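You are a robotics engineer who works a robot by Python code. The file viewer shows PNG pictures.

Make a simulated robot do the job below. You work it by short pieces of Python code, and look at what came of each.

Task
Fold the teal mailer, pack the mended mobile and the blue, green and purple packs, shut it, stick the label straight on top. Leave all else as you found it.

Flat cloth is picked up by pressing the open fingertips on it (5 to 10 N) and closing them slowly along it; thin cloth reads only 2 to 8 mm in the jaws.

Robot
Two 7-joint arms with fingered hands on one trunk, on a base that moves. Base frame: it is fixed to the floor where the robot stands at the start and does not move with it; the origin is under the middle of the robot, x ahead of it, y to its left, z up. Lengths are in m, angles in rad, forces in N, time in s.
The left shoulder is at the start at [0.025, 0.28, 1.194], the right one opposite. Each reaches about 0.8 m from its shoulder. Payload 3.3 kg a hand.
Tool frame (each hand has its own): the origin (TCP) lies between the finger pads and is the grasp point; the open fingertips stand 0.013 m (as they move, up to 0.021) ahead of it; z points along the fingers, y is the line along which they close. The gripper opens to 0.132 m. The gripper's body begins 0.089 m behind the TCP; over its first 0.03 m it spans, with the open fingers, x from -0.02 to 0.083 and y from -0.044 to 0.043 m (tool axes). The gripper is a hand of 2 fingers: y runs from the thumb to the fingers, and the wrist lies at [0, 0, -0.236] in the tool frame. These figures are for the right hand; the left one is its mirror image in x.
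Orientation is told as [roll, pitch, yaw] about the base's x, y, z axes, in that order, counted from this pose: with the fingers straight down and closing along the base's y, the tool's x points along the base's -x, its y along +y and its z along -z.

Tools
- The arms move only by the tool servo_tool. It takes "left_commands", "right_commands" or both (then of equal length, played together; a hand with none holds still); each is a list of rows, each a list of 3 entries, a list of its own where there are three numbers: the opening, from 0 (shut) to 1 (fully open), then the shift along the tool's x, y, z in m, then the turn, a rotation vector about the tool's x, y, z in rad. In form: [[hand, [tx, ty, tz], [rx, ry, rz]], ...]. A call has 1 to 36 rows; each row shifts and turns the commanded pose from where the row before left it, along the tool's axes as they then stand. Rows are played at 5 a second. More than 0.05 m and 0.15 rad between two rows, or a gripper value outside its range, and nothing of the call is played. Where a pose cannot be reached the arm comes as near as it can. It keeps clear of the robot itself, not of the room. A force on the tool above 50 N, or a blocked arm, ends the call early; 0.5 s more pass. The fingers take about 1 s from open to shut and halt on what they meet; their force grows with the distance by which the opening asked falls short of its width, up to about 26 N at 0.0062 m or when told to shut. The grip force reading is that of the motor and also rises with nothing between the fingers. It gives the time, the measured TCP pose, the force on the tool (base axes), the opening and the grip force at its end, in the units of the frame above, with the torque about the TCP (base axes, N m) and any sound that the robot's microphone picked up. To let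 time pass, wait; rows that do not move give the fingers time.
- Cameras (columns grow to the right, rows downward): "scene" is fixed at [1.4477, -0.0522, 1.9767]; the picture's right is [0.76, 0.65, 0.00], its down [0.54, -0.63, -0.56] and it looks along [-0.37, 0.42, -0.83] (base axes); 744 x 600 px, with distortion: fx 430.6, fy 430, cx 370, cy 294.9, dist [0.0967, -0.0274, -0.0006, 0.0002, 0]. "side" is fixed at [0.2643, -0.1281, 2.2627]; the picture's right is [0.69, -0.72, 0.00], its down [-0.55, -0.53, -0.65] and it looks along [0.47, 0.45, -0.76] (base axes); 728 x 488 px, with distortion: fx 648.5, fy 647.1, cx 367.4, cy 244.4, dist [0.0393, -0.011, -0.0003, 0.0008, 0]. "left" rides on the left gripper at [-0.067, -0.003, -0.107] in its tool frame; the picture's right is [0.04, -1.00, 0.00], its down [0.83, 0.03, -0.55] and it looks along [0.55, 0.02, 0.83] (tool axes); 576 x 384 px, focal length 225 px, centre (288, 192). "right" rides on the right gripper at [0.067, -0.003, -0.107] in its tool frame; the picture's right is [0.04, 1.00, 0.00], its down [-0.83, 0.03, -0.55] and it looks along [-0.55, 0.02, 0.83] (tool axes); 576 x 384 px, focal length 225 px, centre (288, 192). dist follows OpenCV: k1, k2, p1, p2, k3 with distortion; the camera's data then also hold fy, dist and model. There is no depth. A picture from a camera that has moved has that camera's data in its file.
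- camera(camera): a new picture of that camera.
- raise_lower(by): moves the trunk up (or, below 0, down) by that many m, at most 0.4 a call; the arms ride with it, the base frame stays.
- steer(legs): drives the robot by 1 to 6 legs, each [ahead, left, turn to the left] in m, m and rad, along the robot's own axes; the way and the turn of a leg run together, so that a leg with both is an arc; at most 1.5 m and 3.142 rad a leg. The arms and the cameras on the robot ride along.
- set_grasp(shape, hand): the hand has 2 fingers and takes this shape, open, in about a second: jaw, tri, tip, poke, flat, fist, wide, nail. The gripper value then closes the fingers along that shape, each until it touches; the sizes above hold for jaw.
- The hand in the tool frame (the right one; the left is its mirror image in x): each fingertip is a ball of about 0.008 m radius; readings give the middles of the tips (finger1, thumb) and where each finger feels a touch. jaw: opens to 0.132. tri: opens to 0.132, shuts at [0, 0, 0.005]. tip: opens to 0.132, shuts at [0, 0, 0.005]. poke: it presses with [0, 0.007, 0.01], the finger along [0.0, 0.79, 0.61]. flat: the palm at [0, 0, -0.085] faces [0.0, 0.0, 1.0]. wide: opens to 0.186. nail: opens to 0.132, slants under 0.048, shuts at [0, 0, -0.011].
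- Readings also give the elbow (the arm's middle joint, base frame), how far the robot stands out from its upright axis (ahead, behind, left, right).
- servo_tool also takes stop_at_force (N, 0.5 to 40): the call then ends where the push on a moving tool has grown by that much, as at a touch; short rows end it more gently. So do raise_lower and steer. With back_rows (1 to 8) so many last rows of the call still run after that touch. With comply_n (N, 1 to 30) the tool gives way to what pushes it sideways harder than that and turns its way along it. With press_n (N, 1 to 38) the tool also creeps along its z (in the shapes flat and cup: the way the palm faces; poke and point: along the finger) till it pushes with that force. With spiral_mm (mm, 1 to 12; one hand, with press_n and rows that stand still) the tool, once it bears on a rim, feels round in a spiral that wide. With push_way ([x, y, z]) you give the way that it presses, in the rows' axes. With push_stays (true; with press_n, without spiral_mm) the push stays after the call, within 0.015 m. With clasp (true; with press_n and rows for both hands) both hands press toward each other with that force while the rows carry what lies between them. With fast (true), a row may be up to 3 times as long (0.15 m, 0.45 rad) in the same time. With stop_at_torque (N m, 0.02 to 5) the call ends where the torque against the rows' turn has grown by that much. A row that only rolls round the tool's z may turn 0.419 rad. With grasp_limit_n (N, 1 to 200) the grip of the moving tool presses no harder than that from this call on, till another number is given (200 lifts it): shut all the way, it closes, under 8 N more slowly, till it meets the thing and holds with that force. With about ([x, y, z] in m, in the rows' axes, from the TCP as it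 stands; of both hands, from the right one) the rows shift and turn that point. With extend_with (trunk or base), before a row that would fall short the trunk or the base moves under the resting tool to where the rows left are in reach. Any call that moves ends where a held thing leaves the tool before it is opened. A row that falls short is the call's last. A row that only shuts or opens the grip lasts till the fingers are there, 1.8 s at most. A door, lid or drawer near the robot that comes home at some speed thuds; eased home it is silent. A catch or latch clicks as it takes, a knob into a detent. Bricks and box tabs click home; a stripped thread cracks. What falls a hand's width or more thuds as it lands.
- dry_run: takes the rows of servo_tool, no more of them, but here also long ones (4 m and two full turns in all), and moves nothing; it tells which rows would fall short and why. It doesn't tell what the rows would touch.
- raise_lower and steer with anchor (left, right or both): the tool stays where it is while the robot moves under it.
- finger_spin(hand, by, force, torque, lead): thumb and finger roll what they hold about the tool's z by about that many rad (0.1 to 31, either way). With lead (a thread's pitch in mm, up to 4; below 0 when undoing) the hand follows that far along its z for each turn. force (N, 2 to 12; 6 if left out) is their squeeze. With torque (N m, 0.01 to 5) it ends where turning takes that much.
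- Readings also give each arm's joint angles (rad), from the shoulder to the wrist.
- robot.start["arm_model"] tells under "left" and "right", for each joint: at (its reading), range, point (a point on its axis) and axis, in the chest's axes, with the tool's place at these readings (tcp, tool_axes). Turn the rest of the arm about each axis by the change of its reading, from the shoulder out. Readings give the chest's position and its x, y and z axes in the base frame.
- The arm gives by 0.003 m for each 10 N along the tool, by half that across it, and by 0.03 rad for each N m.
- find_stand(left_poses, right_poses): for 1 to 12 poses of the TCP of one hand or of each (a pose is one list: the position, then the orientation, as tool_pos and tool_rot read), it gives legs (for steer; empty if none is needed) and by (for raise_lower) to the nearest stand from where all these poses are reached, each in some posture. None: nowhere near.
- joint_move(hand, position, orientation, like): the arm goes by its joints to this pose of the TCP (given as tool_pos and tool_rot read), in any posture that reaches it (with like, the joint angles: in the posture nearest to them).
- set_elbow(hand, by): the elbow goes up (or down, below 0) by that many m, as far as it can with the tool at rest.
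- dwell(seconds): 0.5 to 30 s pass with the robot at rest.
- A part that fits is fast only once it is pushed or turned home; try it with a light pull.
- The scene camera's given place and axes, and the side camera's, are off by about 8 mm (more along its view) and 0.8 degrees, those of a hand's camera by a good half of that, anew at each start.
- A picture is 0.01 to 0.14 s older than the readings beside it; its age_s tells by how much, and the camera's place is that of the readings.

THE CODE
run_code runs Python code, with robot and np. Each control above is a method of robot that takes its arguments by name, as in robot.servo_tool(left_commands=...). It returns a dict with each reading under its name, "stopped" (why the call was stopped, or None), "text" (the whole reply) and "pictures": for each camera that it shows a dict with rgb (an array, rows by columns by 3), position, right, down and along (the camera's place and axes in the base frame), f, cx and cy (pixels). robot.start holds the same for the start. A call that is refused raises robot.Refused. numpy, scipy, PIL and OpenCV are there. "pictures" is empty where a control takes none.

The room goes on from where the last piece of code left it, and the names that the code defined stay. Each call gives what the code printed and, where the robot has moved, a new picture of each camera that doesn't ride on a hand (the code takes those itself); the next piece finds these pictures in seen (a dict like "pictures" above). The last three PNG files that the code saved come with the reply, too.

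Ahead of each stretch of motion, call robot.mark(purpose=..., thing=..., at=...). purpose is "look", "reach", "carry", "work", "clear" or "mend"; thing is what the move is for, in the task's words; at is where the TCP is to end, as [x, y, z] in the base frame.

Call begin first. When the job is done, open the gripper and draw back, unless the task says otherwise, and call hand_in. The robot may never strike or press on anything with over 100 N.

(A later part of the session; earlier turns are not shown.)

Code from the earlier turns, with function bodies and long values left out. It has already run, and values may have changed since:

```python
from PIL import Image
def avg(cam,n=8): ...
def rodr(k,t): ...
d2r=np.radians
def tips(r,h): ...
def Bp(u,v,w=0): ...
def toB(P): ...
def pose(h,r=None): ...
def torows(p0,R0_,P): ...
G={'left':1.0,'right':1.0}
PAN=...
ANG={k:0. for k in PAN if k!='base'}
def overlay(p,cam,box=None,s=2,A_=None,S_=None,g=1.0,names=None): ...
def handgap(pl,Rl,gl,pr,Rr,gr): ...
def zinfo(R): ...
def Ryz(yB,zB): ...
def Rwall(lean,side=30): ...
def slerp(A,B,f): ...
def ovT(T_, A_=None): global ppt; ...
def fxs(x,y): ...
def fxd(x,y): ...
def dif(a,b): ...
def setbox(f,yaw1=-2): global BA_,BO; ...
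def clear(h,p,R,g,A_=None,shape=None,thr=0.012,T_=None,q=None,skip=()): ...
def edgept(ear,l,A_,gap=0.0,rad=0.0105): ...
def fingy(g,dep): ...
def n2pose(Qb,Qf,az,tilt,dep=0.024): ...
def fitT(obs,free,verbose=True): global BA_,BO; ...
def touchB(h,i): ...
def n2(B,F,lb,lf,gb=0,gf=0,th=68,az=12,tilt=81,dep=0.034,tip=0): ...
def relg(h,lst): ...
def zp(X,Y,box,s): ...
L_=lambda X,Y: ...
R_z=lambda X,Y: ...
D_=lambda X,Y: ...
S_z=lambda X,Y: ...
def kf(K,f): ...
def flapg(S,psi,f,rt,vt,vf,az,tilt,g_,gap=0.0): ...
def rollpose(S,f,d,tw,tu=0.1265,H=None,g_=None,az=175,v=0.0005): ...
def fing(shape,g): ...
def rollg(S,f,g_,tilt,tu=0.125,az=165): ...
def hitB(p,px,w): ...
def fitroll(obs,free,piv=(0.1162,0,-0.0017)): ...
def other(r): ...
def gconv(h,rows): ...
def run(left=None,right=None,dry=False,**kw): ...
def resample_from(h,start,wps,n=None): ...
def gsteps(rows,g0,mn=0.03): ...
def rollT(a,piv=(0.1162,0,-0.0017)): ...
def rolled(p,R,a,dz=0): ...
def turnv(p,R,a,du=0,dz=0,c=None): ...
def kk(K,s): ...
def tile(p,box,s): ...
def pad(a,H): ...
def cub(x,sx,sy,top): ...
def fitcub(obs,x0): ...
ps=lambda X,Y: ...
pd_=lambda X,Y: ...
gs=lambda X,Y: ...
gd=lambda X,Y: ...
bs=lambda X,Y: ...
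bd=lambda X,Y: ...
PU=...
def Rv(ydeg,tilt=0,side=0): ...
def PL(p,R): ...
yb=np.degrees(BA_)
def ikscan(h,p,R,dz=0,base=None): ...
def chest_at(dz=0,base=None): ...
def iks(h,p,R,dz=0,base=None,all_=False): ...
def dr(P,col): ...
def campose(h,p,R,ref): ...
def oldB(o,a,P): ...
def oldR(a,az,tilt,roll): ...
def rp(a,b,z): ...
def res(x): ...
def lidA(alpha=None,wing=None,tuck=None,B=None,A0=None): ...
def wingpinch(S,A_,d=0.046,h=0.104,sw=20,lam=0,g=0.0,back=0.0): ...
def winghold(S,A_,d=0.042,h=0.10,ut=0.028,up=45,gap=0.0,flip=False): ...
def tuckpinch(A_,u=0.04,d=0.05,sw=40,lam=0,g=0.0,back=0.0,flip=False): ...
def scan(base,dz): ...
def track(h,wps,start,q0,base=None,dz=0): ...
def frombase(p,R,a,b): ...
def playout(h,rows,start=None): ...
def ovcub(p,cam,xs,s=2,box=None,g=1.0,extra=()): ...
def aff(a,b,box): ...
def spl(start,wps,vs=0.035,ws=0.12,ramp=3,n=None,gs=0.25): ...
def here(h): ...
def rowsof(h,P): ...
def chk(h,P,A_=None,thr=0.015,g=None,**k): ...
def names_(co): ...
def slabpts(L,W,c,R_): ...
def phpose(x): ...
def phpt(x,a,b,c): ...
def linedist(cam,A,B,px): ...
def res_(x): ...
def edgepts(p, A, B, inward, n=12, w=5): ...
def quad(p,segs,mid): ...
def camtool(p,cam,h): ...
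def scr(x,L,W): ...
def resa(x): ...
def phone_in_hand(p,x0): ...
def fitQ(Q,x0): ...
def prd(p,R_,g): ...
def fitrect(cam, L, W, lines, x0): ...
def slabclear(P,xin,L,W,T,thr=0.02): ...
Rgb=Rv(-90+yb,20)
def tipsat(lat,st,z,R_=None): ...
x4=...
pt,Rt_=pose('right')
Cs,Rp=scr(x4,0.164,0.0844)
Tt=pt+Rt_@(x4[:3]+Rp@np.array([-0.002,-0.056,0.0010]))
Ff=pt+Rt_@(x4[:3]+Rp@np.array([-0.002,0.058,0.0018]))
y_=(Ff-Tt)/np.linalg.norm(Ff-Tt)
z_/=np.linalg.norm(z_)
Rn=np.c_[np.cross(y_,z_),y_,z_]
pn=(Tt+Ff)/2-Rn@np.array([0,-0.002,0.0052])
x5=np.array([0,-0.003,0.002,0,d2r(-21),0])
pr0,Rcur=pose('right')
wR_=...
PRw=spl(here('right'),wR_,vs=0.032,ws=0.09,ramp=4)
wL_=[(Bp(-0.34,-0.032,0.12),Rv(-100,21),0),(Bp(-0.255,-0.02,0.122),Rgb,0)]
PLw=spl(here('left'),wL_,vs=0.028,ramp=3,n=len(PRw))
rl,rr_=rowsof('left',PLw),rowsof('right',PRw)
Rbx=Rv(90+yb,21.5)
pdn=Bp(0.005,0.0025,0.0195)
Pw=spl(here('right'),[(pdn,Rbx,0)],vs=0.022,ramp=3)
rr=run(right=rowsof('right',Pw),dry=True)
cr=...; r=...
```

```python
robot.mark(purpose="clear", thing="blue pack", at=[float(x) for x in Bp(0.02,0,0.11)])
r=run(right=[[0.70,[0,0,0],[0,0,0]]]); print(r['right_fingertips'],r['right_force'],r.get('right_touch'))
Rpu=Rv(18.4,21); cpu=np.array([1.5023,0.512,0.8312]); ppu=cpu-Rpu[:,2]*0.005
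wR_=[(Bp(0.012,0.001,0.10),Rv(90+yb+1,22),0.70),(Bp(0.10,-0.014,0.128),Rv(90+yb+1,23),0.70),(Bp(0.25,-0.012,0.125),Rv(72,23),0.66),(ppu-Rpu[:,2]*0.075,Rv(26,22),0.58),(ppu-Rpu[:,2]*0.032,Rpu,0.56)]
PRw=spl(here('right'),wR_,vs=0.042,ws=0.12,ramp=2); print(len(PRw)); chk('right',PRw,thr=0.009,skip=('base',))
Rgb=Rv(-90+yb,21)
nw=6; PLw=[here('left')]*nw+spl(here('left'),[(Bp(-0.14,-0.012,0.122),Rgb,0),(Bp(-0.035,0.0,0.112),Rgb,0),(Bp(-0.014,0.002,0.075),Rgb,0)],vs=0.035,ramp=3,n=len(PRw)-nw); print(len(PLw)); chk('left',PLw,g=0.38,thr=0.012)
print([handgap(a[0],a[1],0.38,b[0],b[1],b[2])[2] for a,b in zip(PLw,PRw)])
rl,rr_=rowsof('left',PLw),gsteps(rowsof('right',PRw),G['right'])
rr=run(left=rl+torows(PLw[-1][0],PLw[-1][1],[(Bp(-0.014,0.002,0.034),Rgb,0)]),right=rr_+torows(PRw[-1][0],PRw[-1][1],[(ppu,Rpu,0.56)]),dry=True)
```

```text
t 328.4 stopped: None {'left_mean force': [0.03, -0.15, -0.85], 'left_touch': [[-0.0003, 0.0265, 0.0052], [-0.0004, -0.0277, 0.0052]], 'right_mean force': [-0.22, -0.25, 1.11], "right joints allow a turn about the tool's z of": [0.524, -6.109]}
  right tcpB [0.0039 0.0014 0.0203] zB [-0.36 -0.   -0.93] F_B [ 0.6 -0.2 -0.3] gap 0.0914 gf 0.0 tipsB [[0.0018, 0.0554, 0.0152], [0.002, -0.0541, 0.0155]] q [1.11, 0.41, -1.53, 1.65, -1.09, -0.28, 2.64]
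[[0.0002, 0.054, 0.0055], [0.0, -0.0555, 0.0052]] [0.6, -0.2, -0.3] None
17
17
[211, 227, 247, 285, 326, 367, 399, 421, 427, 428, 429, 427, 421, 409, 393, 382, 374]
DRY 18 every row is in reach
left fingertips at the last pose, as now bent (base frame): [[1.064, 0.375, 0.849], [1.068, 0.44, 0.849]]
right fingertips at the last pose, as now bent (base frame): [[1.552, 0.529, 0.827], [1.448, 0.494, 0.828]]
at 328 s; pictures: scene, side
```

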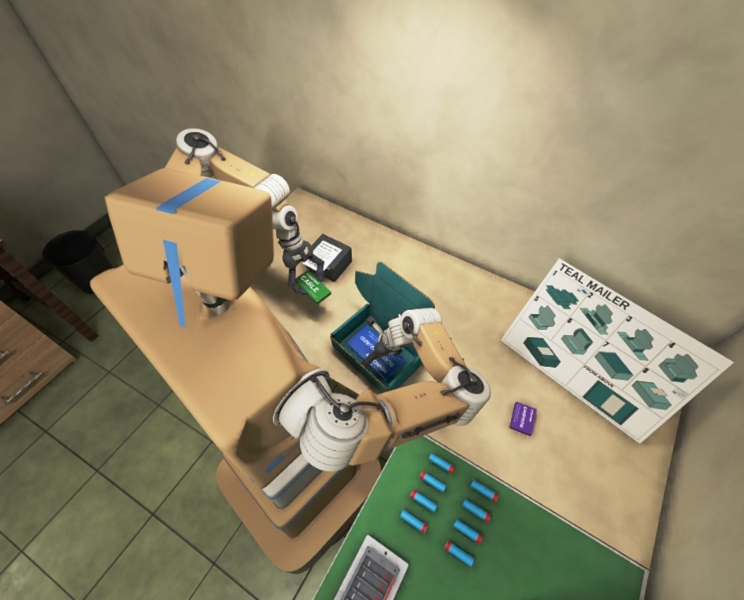

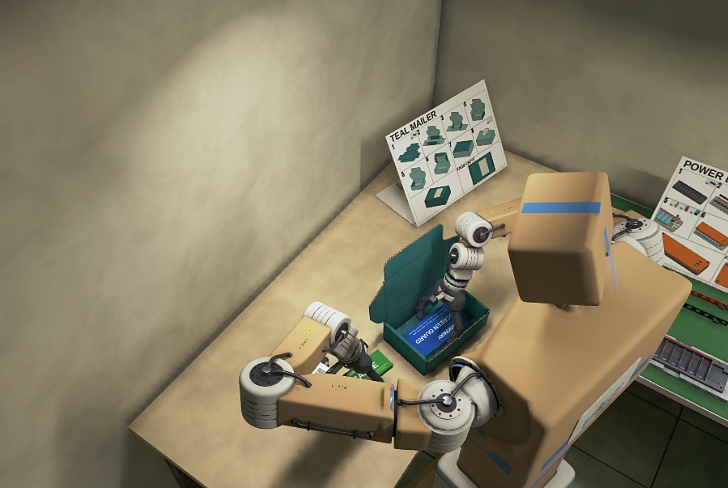

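```python
robot.mark(purpose="carry", thing="green pack (left hand); right hand reaches for the purple pack", at=[float(x) for x in Bp(-0.014,0.002,0.035)])
r=run(left=rl,right=rr_); print(tips(r,'right'),other(r))
cl=avg('left',3); cr=avg('right',4); PU2=PU.copy(); PU2[:2]=cpu[:2]
Image.fromarray(overlay(cl,'left',names=['base','F','B'])).save('a.png'); Image.fromarray(ovcub(cr,'right',[PU2],2)).save('b.png')
```

```text
t 332.9 stopped: None {'left_touch': [[0.0004, 0.0269, 0.0059], [-0.0007, -0.0278, 0.0048]], "left joints allow a turn about the tool's z of": [2.967, -3.316], "right joints allow a turn about the tool's z of": [0.349, -6.283]}
  left tcpB [-0.0128  0.0005  0.0718] zB [ 0.35  0.   -0.94] F_B [ 0.1  0.2 -0.3] gap 0.0493 gf 10.0 tipsB [[-0.0106, -0.0317, 0.0669], [-0.0114, 0.0332, 0.0669]] q [1.49, -0.04, -1.84, 1.5, -0.93, -0.06, -0.06]
  right tcpB [0.421  0.1263 0.0407] zB [-0.14  0.33 -0.93] F_B [ 0.4 -0.1  0.1] gap 0.0739 gf 0.0 tipsB [[0.4619, 0.1451, 0.0362], [0.3795, 0.1103, 0.0352]] q [1.16, 1.08, -1.42, 1.19, -0.94, 0.02, 2.81]
[[1.5495 0.5157 0.8572]
 [1.4647 0.4869 0.8562]] []
at 333 s; pictures: scene, side, a.png, b.png
```

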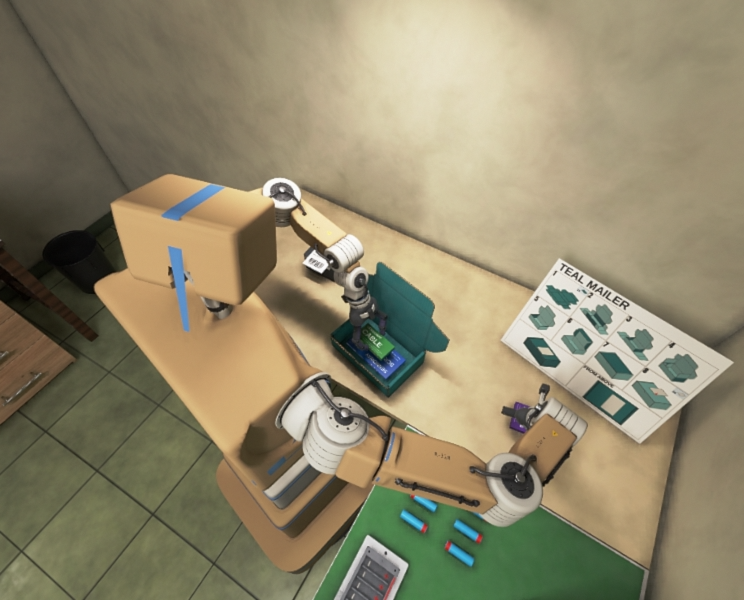

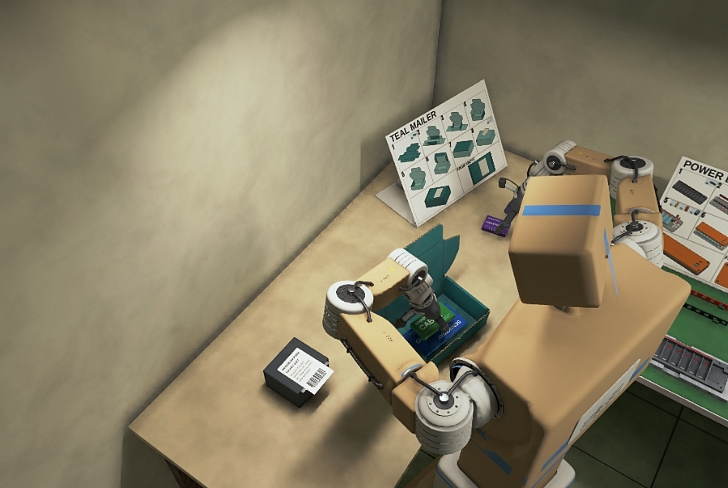

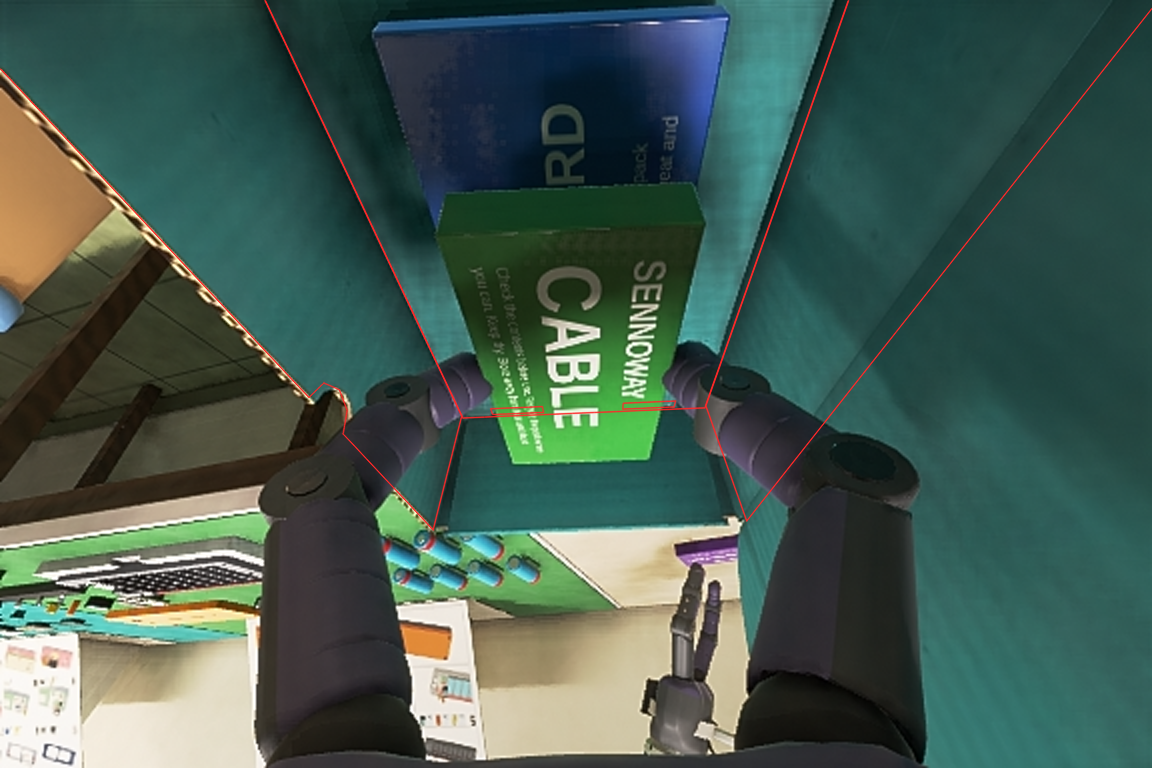

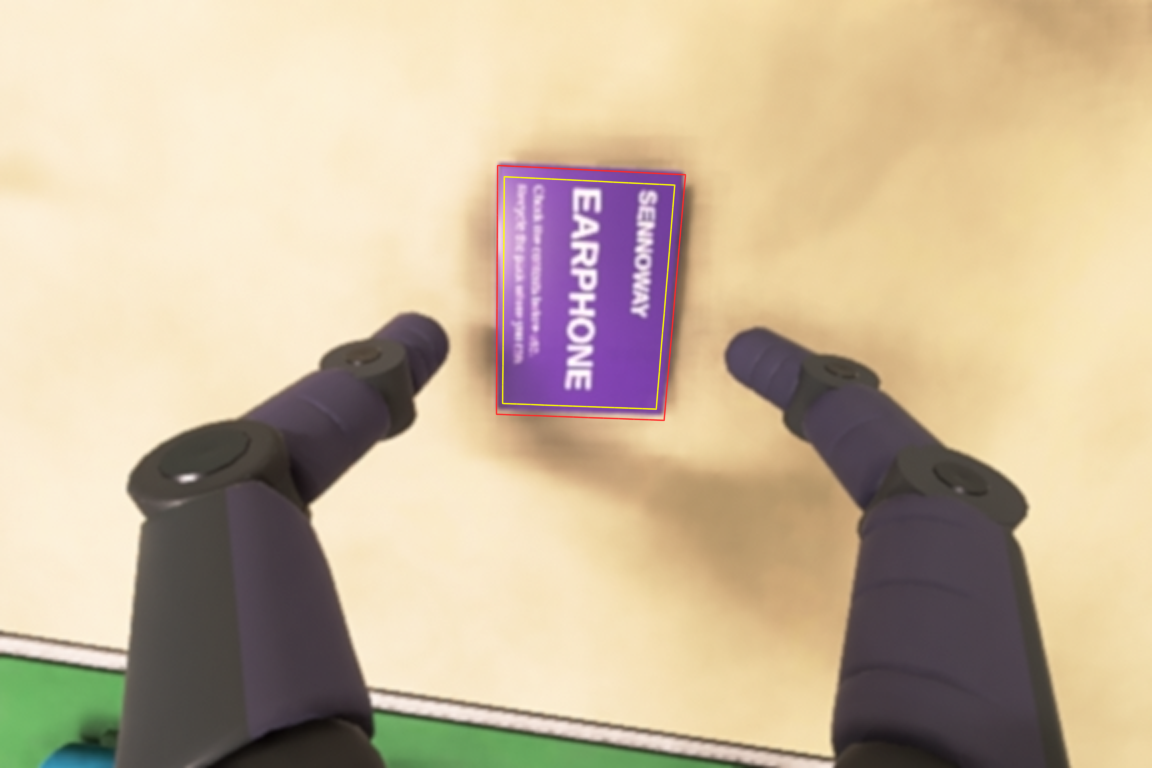

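```python
cpu=np.array([1.5021,0.5128,0.8307]); Rpu=Rv(18.4,21); ppu=cpu-Rpu[:,2]*0.005
PRw=spl(here('right'),[(ppu,Rpu,0.56)],vs=0.012,ramp=2,n=5); PLw=spl(here('left'),[(Bp(-0.012,-0.001,0.0345),Rgb,0)],vs=0.012,ramp=2,n=5)
r=run(left=rowsof('left',PLw),right=rowsof('right',PRw)); print(tips(r,'right'),r['left_force'],r['right_force'],other(r))
if abs(r['right_force'][2])<3 and r['left_force'][2]<8:
    r=run(left=[[0.5,[0,0,0],[0,0,0]]],right=[[0.0,[0,0,0],[0,0,0]]],grasp_limit_n=10); print(r['right_fingertips'],r['left_fingertips'],other(r))
cl=avg('left',3); cr=avg('right',4)
Image.fromarray(overlay(cl,'left',names=['base','F','B'])).save('a.png'); Image.fromarray(ovcub(cr,'right',[],2)).save('b.png')
```

```text
t 334.9 stopped: None {'left_touch': [[-0.0005, 0.0267, 0.0049], [-0.0005, -0.0284, 0.0049]], "left joints allow a turn about the tool's z of": [2.618, -3.665], "right joints allow a turn about the tool's z of": [4.887, -6.283]}
  left tcpB [-0.0119 -0.0013  0.0365] zB [ 0.36  0.01 -0.93] F_B [ 0.2 -0.2 -0.9] gap 0.0493 gf 9.7 tipsB [[-0.0095, -0.0334, 0.0315], [-0.0106, 0.0315, 0.0316]] q [1.41, -0.05, -1.89, 1.43, -0.87, -0.1, -0.12]
  right tcpB [0.4128 0.137  0.0153] zB [-0.14  0.33 -0.93] F_B [ 0.7 -0.3  0.3] gap 0.0739 gf 0.0 tipsB [[0.4537, 0.1558, 0.0108], [0.3713, 0.121, 0.0098]] q [1.12, 0.99, -1.43, 1.07, -0.89, 0.04, 2.77]
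[[1.5421 0.527  0.8318]
 [1.4573 0.4982 0.8308]] [0.2, -0.2, -0.9] [0.7, -0.4, 0.3] []
t 336.5 stopped: None {'left_mean force': [-0.01, 0.02, -0.2], 'right_mean force': [-0.05, 0.0, 0.01], 'right_touch': [[0.0008, 0.0281, 0.0053], [0.0003, -0.0259, 0.003]], "left joints allow a turn about the tool's z of": [2.618, -3.665], "right joints allow a turn about the tool's z of": [4.887, -6.283]}
  left tcpB [-0.0122 -0.0015  0.0362] zB [ 0.36  0.01 -0.93] F_B [-1.   0.3 -0.4] gap 0.0663 gf 0.2 tipsB [[-0.0098, -0.0424, 0.0318], [-0.0112, 0.0409, 0.0321]] q [1.41, -0.05, -1.89, 1.44, -0.87, -0.1, -0.12]
  right tcpB [0.4128 0.1371 0.0153] zB [-0.14  0.33 -0.93] F_B [0.6 0.5 0.3] gap 0.0499 gf 9.7 tipsB [[0.4439, 0.1523, 0.0107], [0.3839, 0.126, 0.0121]] q [1.12, 0.99, -1.43, 1.07, -0.89, 0.04, 2.77]
[[0.0002, 0.0345, 0.005], [-0.0003, -0.031, 0.0033]] [[0.0006, 0.0409, 0.0047], [-0.0004, -0.0424, 0.0044]] []
at 337 s; pictures: scene, side, a.png, b.png
```

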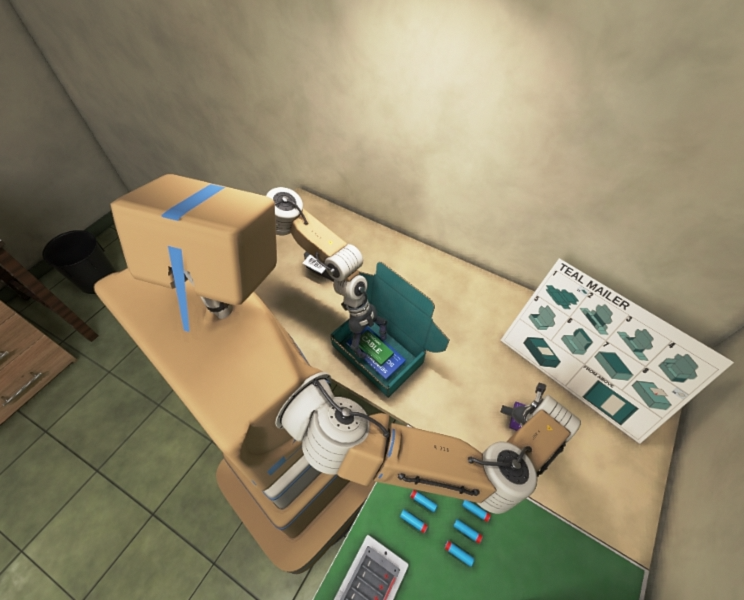

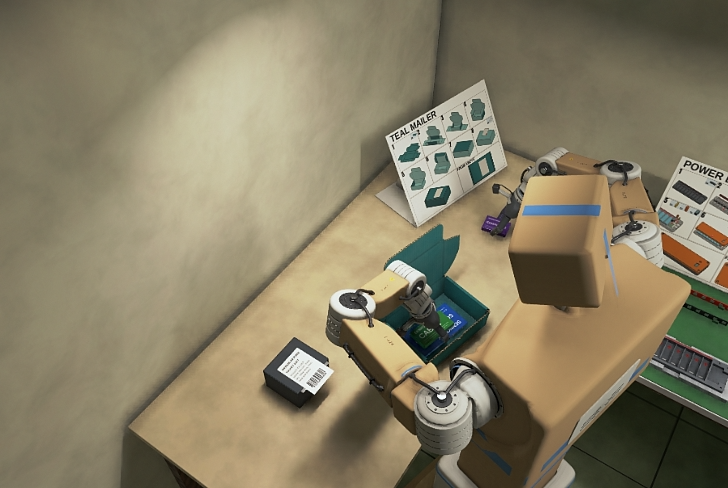

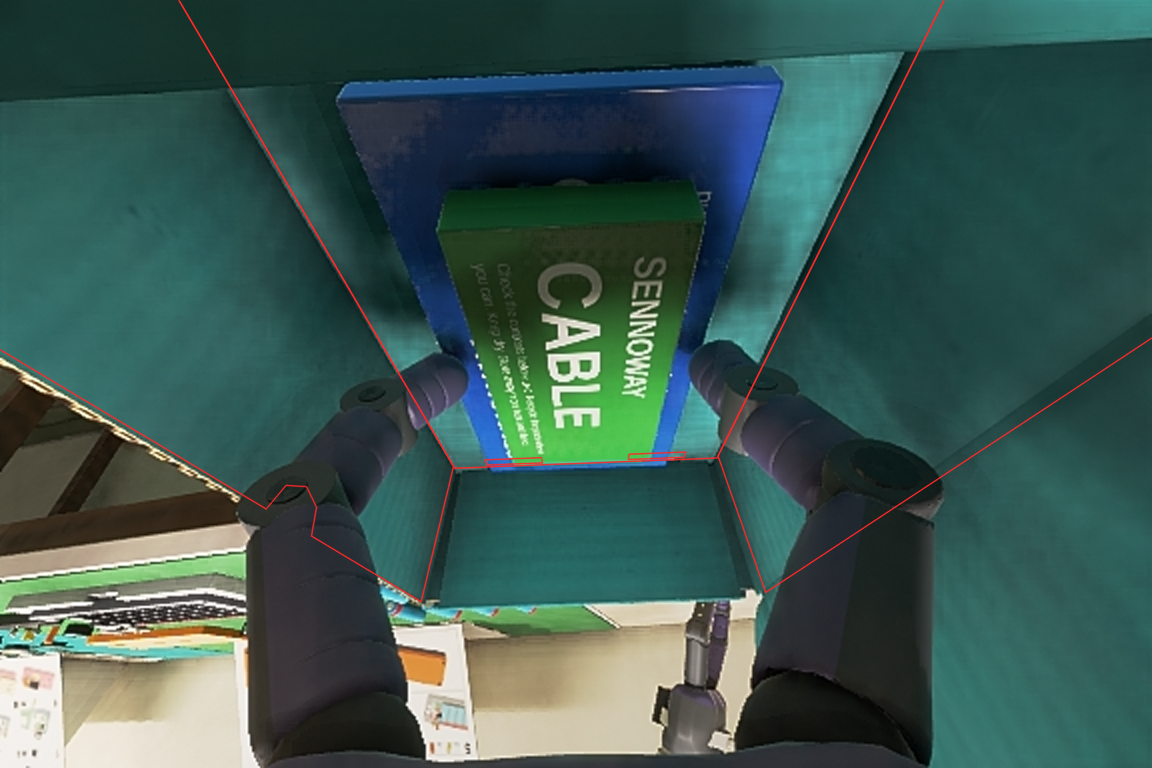

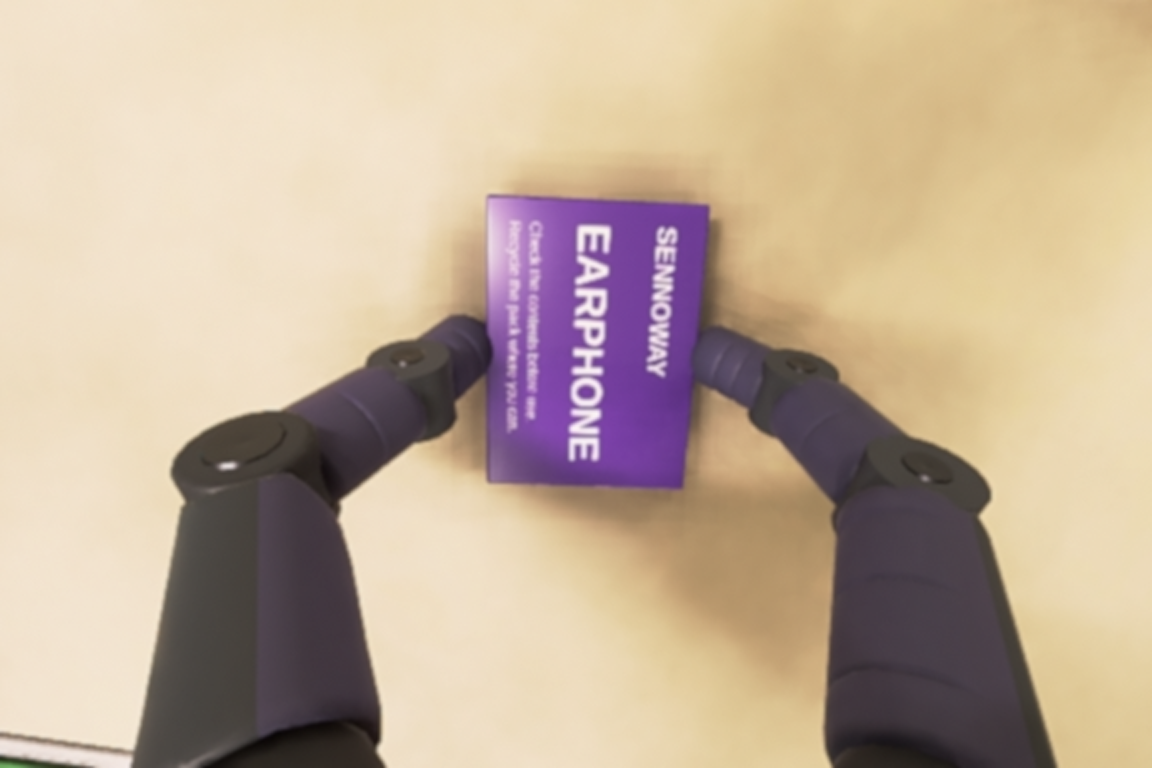

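```python
print({k:np.round(np.array(PAN[k][2]),3).tolist() for k in('lid','tuck','wR')})
FL=rodr(np.array([0,0,1.]),np.pi)
def flp(w,f): return (w[0],w[1]@FL,w[2]) if f else w
ANG0=dict(ANG)
for S,h in(('L','left'),('R','right')):
    for f in(0,1):
        print(h,'flip',f)
        for th,sw,lam in((0,40,0),(30,35,20),(70,28,20),(110,20,20)):
            A_=lidA(93,th,0,A0=ANG0); w=flp(wingpinch(S,A_,sw=sw,lam=lam),f)
            print('  ',th,toB(w[0]).round(3),zinfo(w[1]),iks(h,w[0],w[1]),clear(h,w[0],w[1],0.05,A_,thr=0.012,skip=('w'+S,)))
```

```text
{'lid': [[-0.103, 0.145], [0.103, 0.145], [0.103, 0.289], [-0.103, 0.289]], 'tuck': [[-0.099, 0.289], [0.099, 0.289], [0.099, 0.336], [0.094, 0.349], [0.081, 0.354], [-0.081, 0.354], [-0.094, 0.349], [-0.099, 0.336]], 'wR': [[0.103, 0.148], [0.112, 0.149], [0.135, 0.165], [0.153, 0.187], [0.166, 0.208], [0.166, 0.261], [0.103, 0.283]]}
left flip 0
   0 [-0.152  0.088  0.177] az -3 tilt 40 ('m0.61', [1.56, 0.59, -1.68, 1.56, -0.86, 0.39, -0.46]) {}
   30 [-0.146  0.065  0.179] az -5 tilt 39 ('m0.58', [1.54, 0.61, -1.64, 1.65, -0.89, 0.35, 0.0]) {}
   70 [-0.121  0.043  0.18 ] az 28 tilt 32 ('m0.44', [1.59, 0.52, -1.62, 2.07, -1.0, -0.27, 1.06]) {}
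   110 [-0.089  0.042  0.18 ] az 60 tilt 25 ('m0.44', [1.95, 0.04, -1.94, 1.98, -1.03, -0.24, 2.22]) {}
left flip 1
   0 [-0.152  0.088  0.177] az -3 tilt 40 ('m0.41', [1.43, 0.58, -1.45, 1.52, -1.05, 0.31, 2.59]) {}
   30 [-0.146  0.065  0.179] az -5 tilt 39 ('m0.13', [1.89, 0.5, -2.28, 1.71, -0.3, 0.47, -2.87]) {}
   70 [-0.121  0.043  0.18 ] az 28 tilt 32 ('m0.44', [1.61, 0.52, -1.65, 2.07, -0.98, -0.26, -2.08]) {}
   110 [-0.089  0.042  0.18 ] az 60 tilt 25 ('m0.44', [1.95, 0.04, -1.94, 1.98, -1.03, -0.24, -0.92]) {}
right flip 0
   0 [0.152 0.088 0.177] az -176 tilt 40 ('m0.55', [1.66, 0.83, -1.84, 1.49, -0.92, 0.63, -0.74]) {}
   30 [0.146 0.065 0.179] az -174 tilt 39 ('m0.52', [1.65, 0.87, -1.8, 1.59, -0.95, 0.59, -0.28]) {}
   70 [0.121 0.043 0.18 ] az 151 tilt 32 ('m0.37', [1.45, 0.97, -1.44, 2.15, -1.07, -0.09, 0.7]) {}
   110 [0.089 0.042 0.18 ] az 119 tilt 25 ('m0.26', [1.9, 0.54, -1.94, 2.25, -1.07, -0.31, 1.94]) {}
right flip 1
   0 [0.152 0.088 0.177] az -176 tilt 40 ('m0.54', [1.66, 0.83, -1.82, 1.48, -0.93, 0.62, 2.4]) {}
   30 [0.146 0.065 0.179] az -174 tilt 39 ('m0.23', [1.49, 0.87, -1.51, 1.55, -1.15, 0.51, 2.77]) {}
   70 [0.121 0.043 0.18 ] az 151 tilt 32 ('m0.36', [1.49, 0.98, -1.48, 2.15, -1.04, -0.08, -2.44]) {}
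   110 [0.089 0.042 0.18 ] az 119 tilt 25 ('m0.26', [1.93, 0.54, -1.97, 2.26, -1.04, -0.31, -1.2]) {}
at 337 s; pictures: none, as the robot has not moved
```

```python
def tuckp(h,A_,u=0.04,d=0.05,sw=55,lam=0,g=0.0,back=0.0,flip=False):
    sg=1 if h=='right' else -1
    return tuckpinch(A_,sg*u,d,sg*sw,lam,g,back,flip)
for h in('left','right'):
    for f in(0,1):
        print(h,'tuck flip',f)
        for th,sw,lam in((0,55,0),(25,55,22),(70,60,10),(105,65,-10)):
            A_=lidA(90,60,th,A0=ANG0); w=tuckp(h,A_,u=0.05,sw=sw,lam=lam,flip=f)
            print('  ',th,toB(w[0]).round(3),zinfo(w[1]),iks(h,w[0],w[1]),clear(h,w[0],w[1],0.05,A_,thr=0.012,skip=('tuck',)))
for S,h in(('L','left'),('R','right')):
    for f in(0,1):
        print(h,'hold flip',f)
        for al in(85,70,55,38,20):
            A_=lidA(al,92,60,A0=ANG0); w=winghold(S,A_,flip=f)
            print('  ',al,toB(w[0]).round(3),round(w[2],2),zinfo(w[1]),iks(h,w[0],w[1]),clear(h,w[0],w[1],w[2],A_,thr=0.006))
```

```text
left tuck flip 0
   0 [-0.053  0.082  0.267] az 0 tilt 55 ('m0.71', [1.49, 0.52, -1.44, 1.65, -0.76, 0.31, -0.32]) {}
   25 [-0.053  0.062  0.263] az -8 tilt 50 ('m0.69', [1.62, 0.45, -1.58, 1.6, -0.77, 0.45, -0.62]) {}
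   70 [-0.053  0.033  0.234] az 25 tilt 70 ('m0.32', [0.43, 0.41, -0.56, 2.19, -0.91, -0.51, -1.8]) {}
   105 [-0.054  0.031  0.201] az 21 tilt 105 ('m0.56', [0.81, 0.53, -1.91, 1.6, 0.84, 0.38, -2.44]) {'f2-wL': 7, 'palm-wL': 5, 'cam-wL': 11}
left tuck flip 1
   0 [-0.053  0.082  0.267] az 0 tilt 55 ('m0.32', [1.3, 0.45, -1.1, 1.6, -1.06, 0.2, 2.69]) {}
   25 [-0.053  0.062  0.263] az -8 tilt 50 ('m0.53', [1.52, 0.44, -1.41, 1.57, -0.94, 0.4, 2.44]) {}
   70 [-0.053  0.033  0.234] az 25 tilt 70 ('m0.32', [0.44, 0.42, -0.58, 2.19, -0.9, -0.51, 1.34]) {}
   105 [-0.054  0.031  0.201] az 21 tilt 105 ('m0.86', [0.56, 0.57, -1.47, 1.65, 0.44, 0.47, 0.51]) {'t2-wL': 7, 'palm-wL': 5}
right tuck flip 0
   0 [0.053 0.082 0.267] az 180 tilt 55 ('m0.65', [1.55, 0.84, -1.51, 1.69, -0.81, 0.57, -0.5]) {}
   25 [0.053 0.062 0.263] az -171 tilt 50 ('m0.63', [1.7, 0.78, -1.68, 1.66, -0.83, 0.67, -0.83]) {}
   70 [0.053 0.033 0.234] az 154 tilt 70 ('m0.27', [0.33, 0.93, -0.42, 2.24, -0.74, -0.05, -1.75]) {}
   105 [0.054 0.031 0.201] az 158 tilt 105 ('m0.67', [0.71, 0.88, -1.73, 1.64, 0.77, 0.69, -2.33]) {'f2-wR': 7, 'palm-wR': 5, 'cam-wR': 11}
right tuck flip 1
   0 [0.053 0.082 0.267] az 180 tilt 55 ('m0.44', [1.39, 0.81, -1.23, 1.65, -1.02, 0.51, 2.56]) {}
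   25 [0.053 0.062 0.263] az -171 tilt 50 ('m0.52', [1.62, 0.77, -1.55, 1.64, -0.95, 0.64, 2.27]) {}
   70 [0.053 0.033 0.234] az 154 tilt 70 ('m0.28', [0.26, 0.8, -0.25, 2.23, -0.93, -0.06, 1.37]) {}
   105 [0.054 0.031 0.201] az 158 tilt 105 ('m0.84', [0.54, 0.89, -1.44, 1.67, 0.52, 0.74, 0.7]) {'t2-wR': 7, 'palm-wR': 5}
left hold flip 0
   85 [-0.096  0.059  0.173] 0.36 az -30 tilt 42 ('m0.61', [1.64, 0.23, -1.91, 1.18, -0.86, 0.82, -1.02]) {'ttip-lid': 0, 't0-lid': 4, 'ftip-wL': 0, 'f0-wL': 5}
   70 [-0.096  0.033  0.163] 0.36 az -13 tilt 36 ('m0.65', [1.6, 0.43, -1.77, 1.66, -0.82, 0.33, -0.97]) {'ttip-lid': 0, 't0-lid': 4, 'ftip-wL': 0, 'f0-wL': 5}
   55 [-0.096  0.011  0.147] 0.36 az 7 tilt 35 ('m0.53', [1.47, 0.53, -1.66, 1.98, -0.84, -0.13, -1.01]) {'ttip-lid': 0, 't0-lid': 4, 'ftip-wL': 0, 'f0-wL': 5}
   38 [-0.096 -0.009  0.123] 0.36 az 27 tilt 40 ('m0.31', [1.04, 0.56, -1.36, 2.2, -0.98, -0.67, -1.27]) {'ttip-lid': 0, 't0-lid': 4, 'ftip-wL': 0, 'f0-wL': 5}
   20 [-0.096 -0.021  0.093] 0.36 az 42 tilt 51 ('m0.27', [0.21, 0.54, -0.98, 2.24, -0.28, -0.98, -2.61]) {'ttip-lid': 0, 't0-lid': 4, 'ftip-eFL': -9, 'f0-eFL': -6, 'f1-eFL': 4, 'ftip-wL': 0, 'f0-wL': 5, 'ftip-oL': -7, 'f0-oL': -8, 'f1-oL': 1, 'ftip-sL': -3, 'f0-sL': -5, 'f1-sL': 1, 'ftip-iL': -5, 'f0-iL': 0}
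left hold flip 1
   85 [-0.096  0.059  0.173] 0.36 az -30 tilt 42 ('m0.54', [1.62, 0.23, -1.86, 1.16, -0.93, 0.8, 2.07]) {'ftip-lid': 0, 'f0-lid': 4, 'ttip-wL': 0, 't0-wL': 5}
   70 [-0.096  0.033  0.163] 0.36 az -13 tilt 36 ('m0.54', [1.53, 0.44, -1.65, 1.64, -0.93, 0.3, 2.12]) {'ftip-lid': 0, 'f0-lid': 4, 'ttip-wL': 0, 't0-wL': 5}
   55 [-0.096  0.011  0.147] 0.36 az 7 tilt 35 ('m0.50', [1.36, 0.53, -1.5, 1.97, -0.97, -0.16, 2.09]) {'ftip-lid': 0, 'f0-lid': 4, 'ttip-wL': 0, 't0-wL': 5}
   38 [-0.096 -0.009  0.123] 0.36 az 27 tilt 40 ('m0.31', [1.03, 0.56, -1.34, 2.2, -1.0, -0.67, 1.87]) {'ftip-lid': 0, 'f0-lid': 4, 'ttip-wL': 0, 't0-wL': 5}
   20 [-0.096 -0.021  0.093] 0.36 az 42 tilt 51 ('m0.28', [-0.19, 0.11, -0.37, 2.23, -0.76, -1.02, 0.24]) {'ftip-lid': 0, 'f0-lid': 4, 'ttip-eFL': -9, 't0-eFL': -6, 't1-eFL': 4, 'ttip-wL': 0, 't0-wL': 5, 'ttip-oL': -7, 't0-oL': -8, 't1-oL': 1, 'ttip-sL': -3, 't0-sL': -5, 't1-sL': 1, 'ttip-iL': -5, 't0-iL': 0}
right hold flip 0
   85 [0.096 0.059 0.173] 0.36 az -149 tilt 42 ('m0.51', [1.73, 0.49, -2.06, 1.24, -0.95, 0.96, -1.29]) {'ttip-lid': 0, 't0-lid': 4, 'ftip-wR': 0, 'f0-wR': 5}
   70 [0.096 0.033 0.163] 0.36 az -166 tilt 36 ('m0.58', [1.67, 0.76, -1.86, 1.72, -0.88, 0.5, -1.23]) {'ttip-lid': 0, 't0-lid': 4, 'ftip-wR': 0, 'f0-wR': 5}
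   55 [0.096 0.011 0.147] 0.36 az 172 tilt 35 ('m0.46', [1.32, 0.95, -1.43, 2.05, -1.0, 0.06, -1.33]) {'ttip-lid': 0, 't0-lid': 4, 'ftip-wR': 0, 'f0-wR': 5}
   38 [ 0.096 -0.009  0.123] 0.36 az 152 tilt 40 ('m0.22', [0.7, 1.02, -0.92, 2.29, -0.99, -0.35, -1.61]) {'ttip-lid': 0, 't0-lid': 4, 'ftip-wR': 0, 'f0-wR': 5}
   20 [ 0.096 -0.021  0.093] 0.36 az 137 tilt 51 ('m0.18', [-0.19, 0.69, -0.18, 2.33, -0.88, -0.57, -2.44]) {'ttip-lid': 0, 't0-lid': 4, 'ftip-eFR': -9, 'f0-eFR': -6, 'f1-eFR': 4, 'ftip-wR': 0, 'f0-wR': 5, 'ftip-oR': -7, 'f0-oR': -8, 'f1-oR': 1, 'ftip-sR': -3, 'f0-sR': -5, 'f1-sR': 1, 'ftip-iR': -5, 'f0-iR': 0}
right hold flip 1
   85 [0.096 0.059 0.173] 0.36 az -149 tilt 42 ('m0.50', [1.72, 0.49, -2.05, 1.23, -0.97, 0.96, 1.84]) {'ftip-lid': 0, 'f0-lid': 4, 'ttip-wR': 0, 't0-wR': 5}
   70 [0.096 0.033 0.163] 0.36 az -166 tilt 36 ('m0.52', [1.62, 0.77, -1.78, 1.71, -0.95, 0.48, 1.89]) {'ftip-lid': 0, 'f0-lid': 4, 'ttip-wR': 0, 't0-wR': 5}
   55 [0.096 0.011 0.147] 0.36 az 172 tilt 35 ('m0.46', [1.32, 0.95, -1.43, 2.05, -1.0, 0.06, 1.81]) {'ftip-lid': 0, 'f0-lid': 4, 'ttip-wR': 0, 't0-wR': 5}
   38 [ 0.096 -0.009  0.123] 0.36 az 152 tilt 40 ('m0.22', [0.66, 1.0, -0.86, 2.29, -1.02, -0.36, 1.52]) {'ftip-lid': 0, 'f0-lid': 4, 'ttip-wR': 0, 't0-wR': 5}
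   20 [ 0.096 -0.021  0.093] 0.36 az 137 tilt 51 ('m0.18', [-0.19, 0.67, -0.16, 2.33, -0.91, -0.57, 0.7]) {'ftip-lid': 0, 'f0-lid': 4, 'ttip-eFR': -9, 't0-eFR': -6, 't1-eFR': 4, 'ttip-wR': 0, 't0-wR': 5, 'ttip-oR': -7, 't0-oR': -8, 't1-oR': 1, 'ttip-sR': -3, 't0-sR': -5, 't1-sR': 1, 'ttip-iR': -5, 't0-iR': 0}
at 337 s; pictures: none, as the robot has not moved
```

```python
A0_=lidA(93.5,0,1,A0=ANG0); A0_['wL']=9; A0_['wR']=-2
preL=wingpinch('L',A0_,sw=40,lam=10,g=0.30,back=0.042)
Rgb_=pose('left')[1]
wL_=[(Bp(-0.02,-0.003,0.105),Rgb_,0.5),(Bp(-0.10,-0.012,0.17),slerp(Rgb_,preL[1],0.35),0.42),(Bp(-0.20,0.03,0.228),slerp(Rgb_,preL[1],0.85),0.30),preL]
Rbx=Rv(90+yb+1,22)
wR_=[(ppu+[-0.01,-0.01,0.04],Rv(22,22),0),(Bp(0.29,0.01,0.115),Rv(68,23),0),(Bp(0.14,-0.01,0.122),Rbx,0),(Bp(0.02,-0.002,0.112),Rbx,0),(Bp(-0.002,-0.002,0.072),Rbx,0)]
PRw=spl(here('right'),wR_,vs=0.04,ws=0.12,ramp=3); PLw=spl(here('left'),wL_,vs=0.035,ramp=3); print(len(PRw),len(PLw))
PLw=PLw+[PLw[-1]]*(len(PRw)-len(PLw))
chk('left',PLw,A0_,thr=0.012,skip=('base',)); chk('right',PRw[2:],A0_,g=0.38,thr=0.015)
print([handgap(a[0],a[1],a[2],b[0],b[1],0.38)[2] for a,b in zip(PLw,PRw)])
rl,rr_=gsteps(rowsof('left',PLw),G['left']),rowsof('right',PRw)
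rr=run(left=rl,right=rr_+torows(PRw[-1][0],PRw[-1][1],[(Bp(-0.002,-0.002,0.05),Rbx,0)]),dry=True)
```

```text
18 13
[369, 367, 365, 375, 393, 409, 413, 417, 415, 395, 351, 306, 265, 227, 188, 151, 139, 136]
DRY 19 every row is in reach
left fingertips at the last pose, as now bent (base frame): [[0.908, 0.466, 1.034], [0.91, 0.547, 1.018]]
right fingertips at the last pose, as now bent (base frame): [[1.076, 0.438, 0.868], [1.073, 0.372, 0.869]]
at 337 s; pictures: scene, side
```

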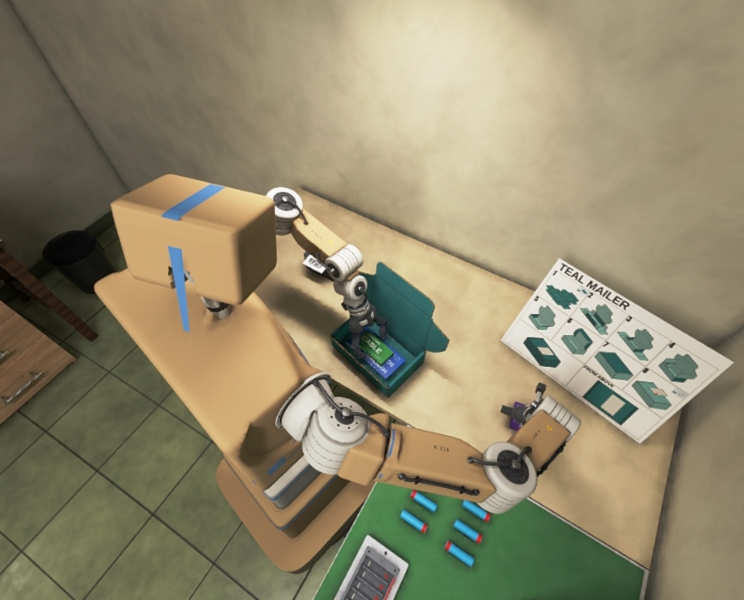

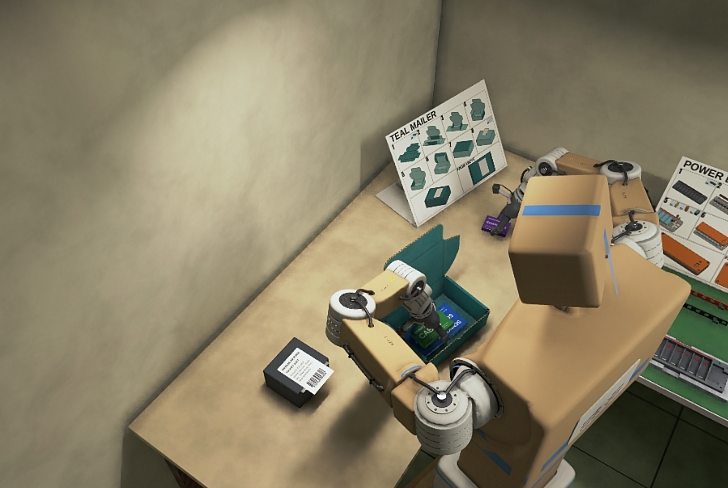

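```python
robot.mark(purpose="carry", thing="purple pack", at=[float(x) for x in Bp(-0.002,-0.002,0.051)])
r=run(left=rl,right=rr_); print(r['right_fingertips'],other(r))
cl=avg('left',3); cr=avg('right',4)
Image.fromarray(overlay(cl,'left',A_=A0_,names=['base','B','lid','wL','tuck'])).save('a.png'); Image.fromarray(overlay(cr,'right',names=['base','F','B'])).save('b.png')
```

```text
t 341.3 stopped: None {'right_touch': [[0.0002, 0.0281, 0.0048], [0.0002, -0.0261, 0.0044]], "left joints allow a turn about the tool's z of": [2.967, -3.665], "right joints allow a turn about the tool's z of": [0.175, -6.109]}
  left tcpB [-0.1794  0.0892  0.2083] zB [ 0.65 -0.12 -0.75] F_B [0.2 0.8 0.5] gap 0.0386 gf 0.0 tipsB [[-0.175, 0.061, 0.2102], [-0.1769, 0.1161, 0.1997]] q [1.64, 0.6, -1.7, 1.48, -0.94, 0.58, -0.39]
  right tcpB [ 0.     -0.0007  0.0739] zB [-0.38 -0.01 -0.93] F_B [0.3 1.4 0.2] gap 0.0499 gf 8.9 tipsB [[-0.0026, 0.0338, 0.0693], [-0.0005, -0.0317, 0.0707]] q [1.26, 0.44, -1.51, 1.81, -1.18, -0.2, 2.81]
[[0.0002, 0.0345, 0.005], [-0.0003, -0.031, 0.0033]] []
at 341 s; pictures: scene, side, a.png, b.png
```

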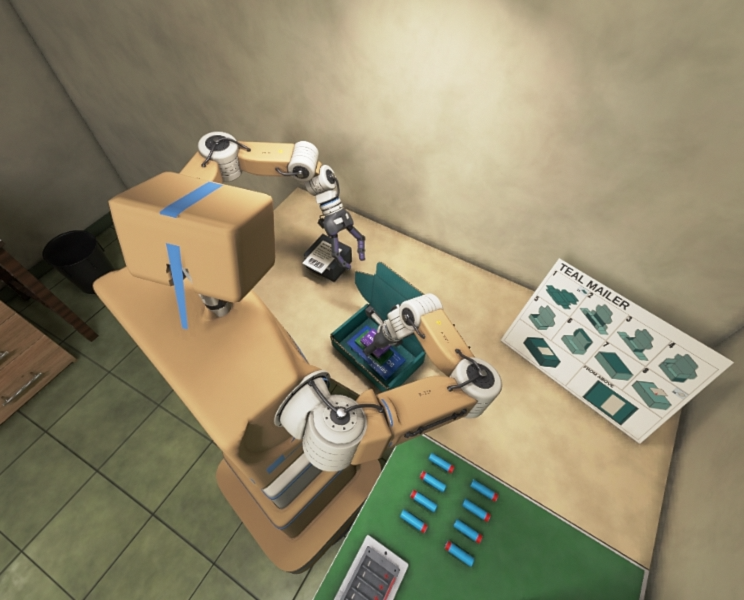

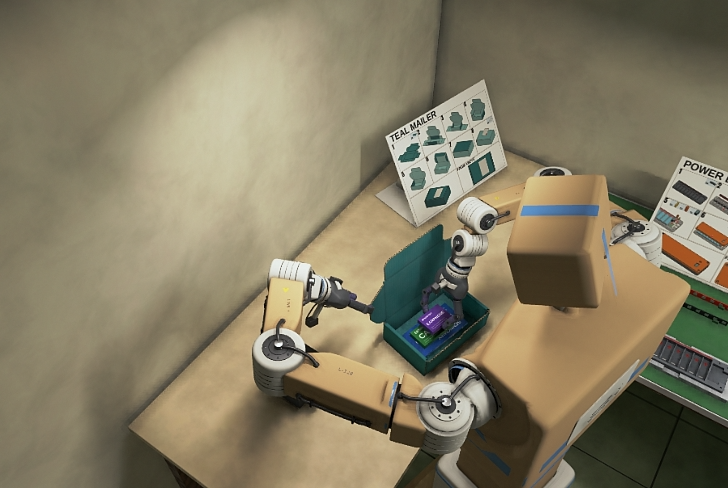

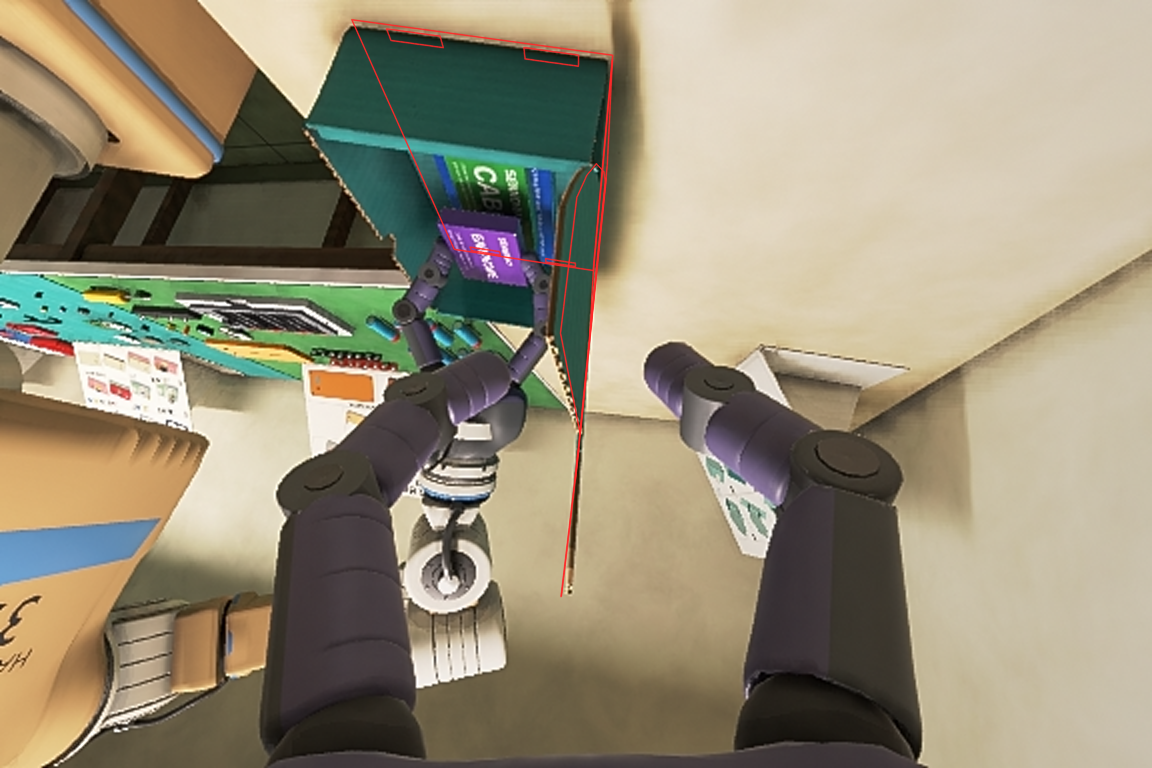

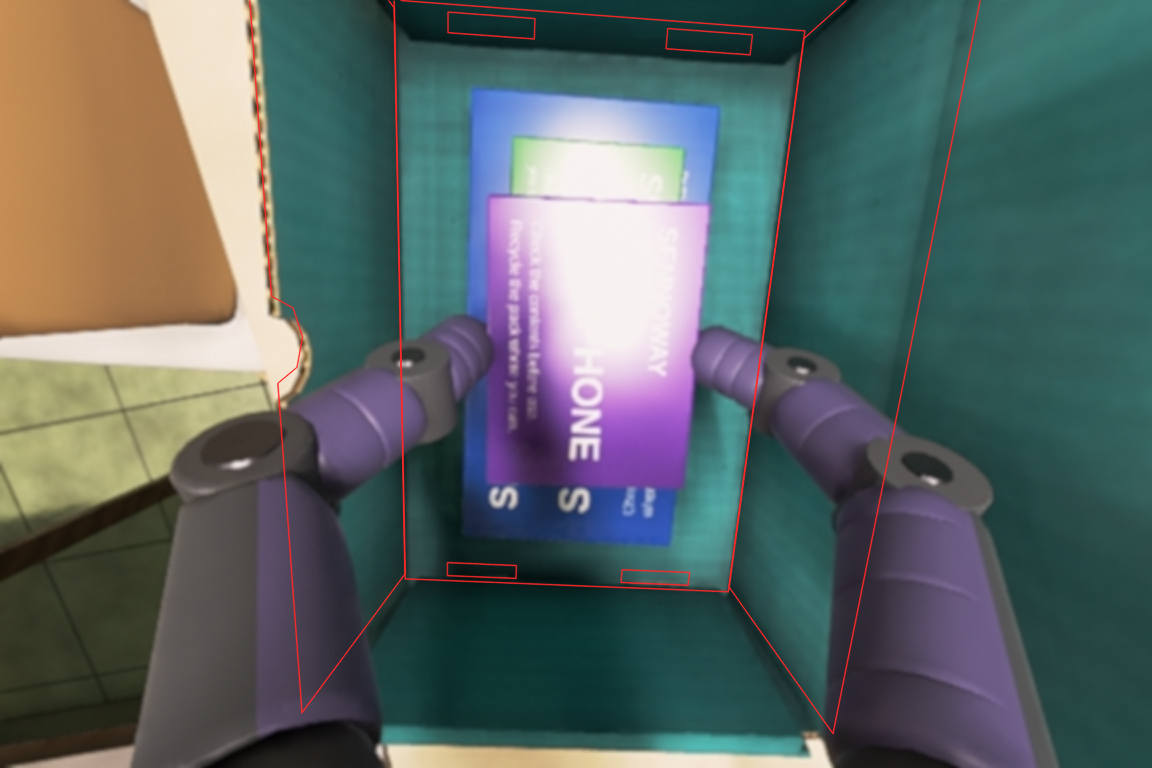

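```python
Pw=spl(here('right'),[(Bp(-0.002,-0.001,0.0515),Rv(90+yb,21),0)],vs=0.01,ramp=2)
r=run(right=rowsof('right',Pw)); print(r['right_force'])
robot.mark(purpose="clear", thing="purple pack", at=[float(x) for x in Bp(0.03,0,0.13)])
r=run(right=[[0.52,[0,0,0],[0,0,0]]]); print(r['right_fingertips'],r['right_force'],r.get('right_touch'),other(r))
cl=avg('left',3); cr=avg('right',4)
Image.fromarray(overlay(cl,'left',A_=A0_,names=[])).save('a.png'); Image.fromarray(overlay(cr,'right',names=[])).save('b.png')
```

```text
t 342.3 stopped: None {'right_touch': [[0.0001, 0.0284, 0.0056], [-0.0002, -0.0254, 0.0042]], "right joints allow a turn about the tool's z of": [0.349, -6.109]}
  right tcpB [-0.0037 -0.0005  0.0521] zB [-0.36  0.   -0.93] F_B [-0.5  0.9  0.4] gap 0.0499 gf 10.0 tipsB [[-0.0057, 0.034, 0.0475], [-0.0046, -0.0315, 0.0489]] q [1.22, 0.41, -1.54, 1.75, -1.15, -0.24, 2.78]
[-0.4, 0.9, 0.4]
t 343.3 stopped: None {'left_mean force': [-0.06, 0.06, -0.05], 'right_mean force': [0.04, 0.08, -0.05], "right joints allow a turn about the tool's z of": [0.349, -6.109]}
  right tcpB [-0.0036 -0.0001  0.0509] zB [-0.36 -0.   -0.93] F_B [ 0.1 -0.9  0. ] gap 0.0687 gf 0.0 tipsB [[-0.0064, 0.0423, 0.0468], [-0.0049, -0.0431, 0.0457]] q [1.22, 0.4, -1.54, 1.74, -1.15, -0.23, 2.79]
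[[0.0012, 0.0424, 0.0046], [-0.0007, -0.043, 0.0055]] [0.0, -0.9, 0.0] None []
at 343 s; pictures: scene, side, a.png, b.png
```

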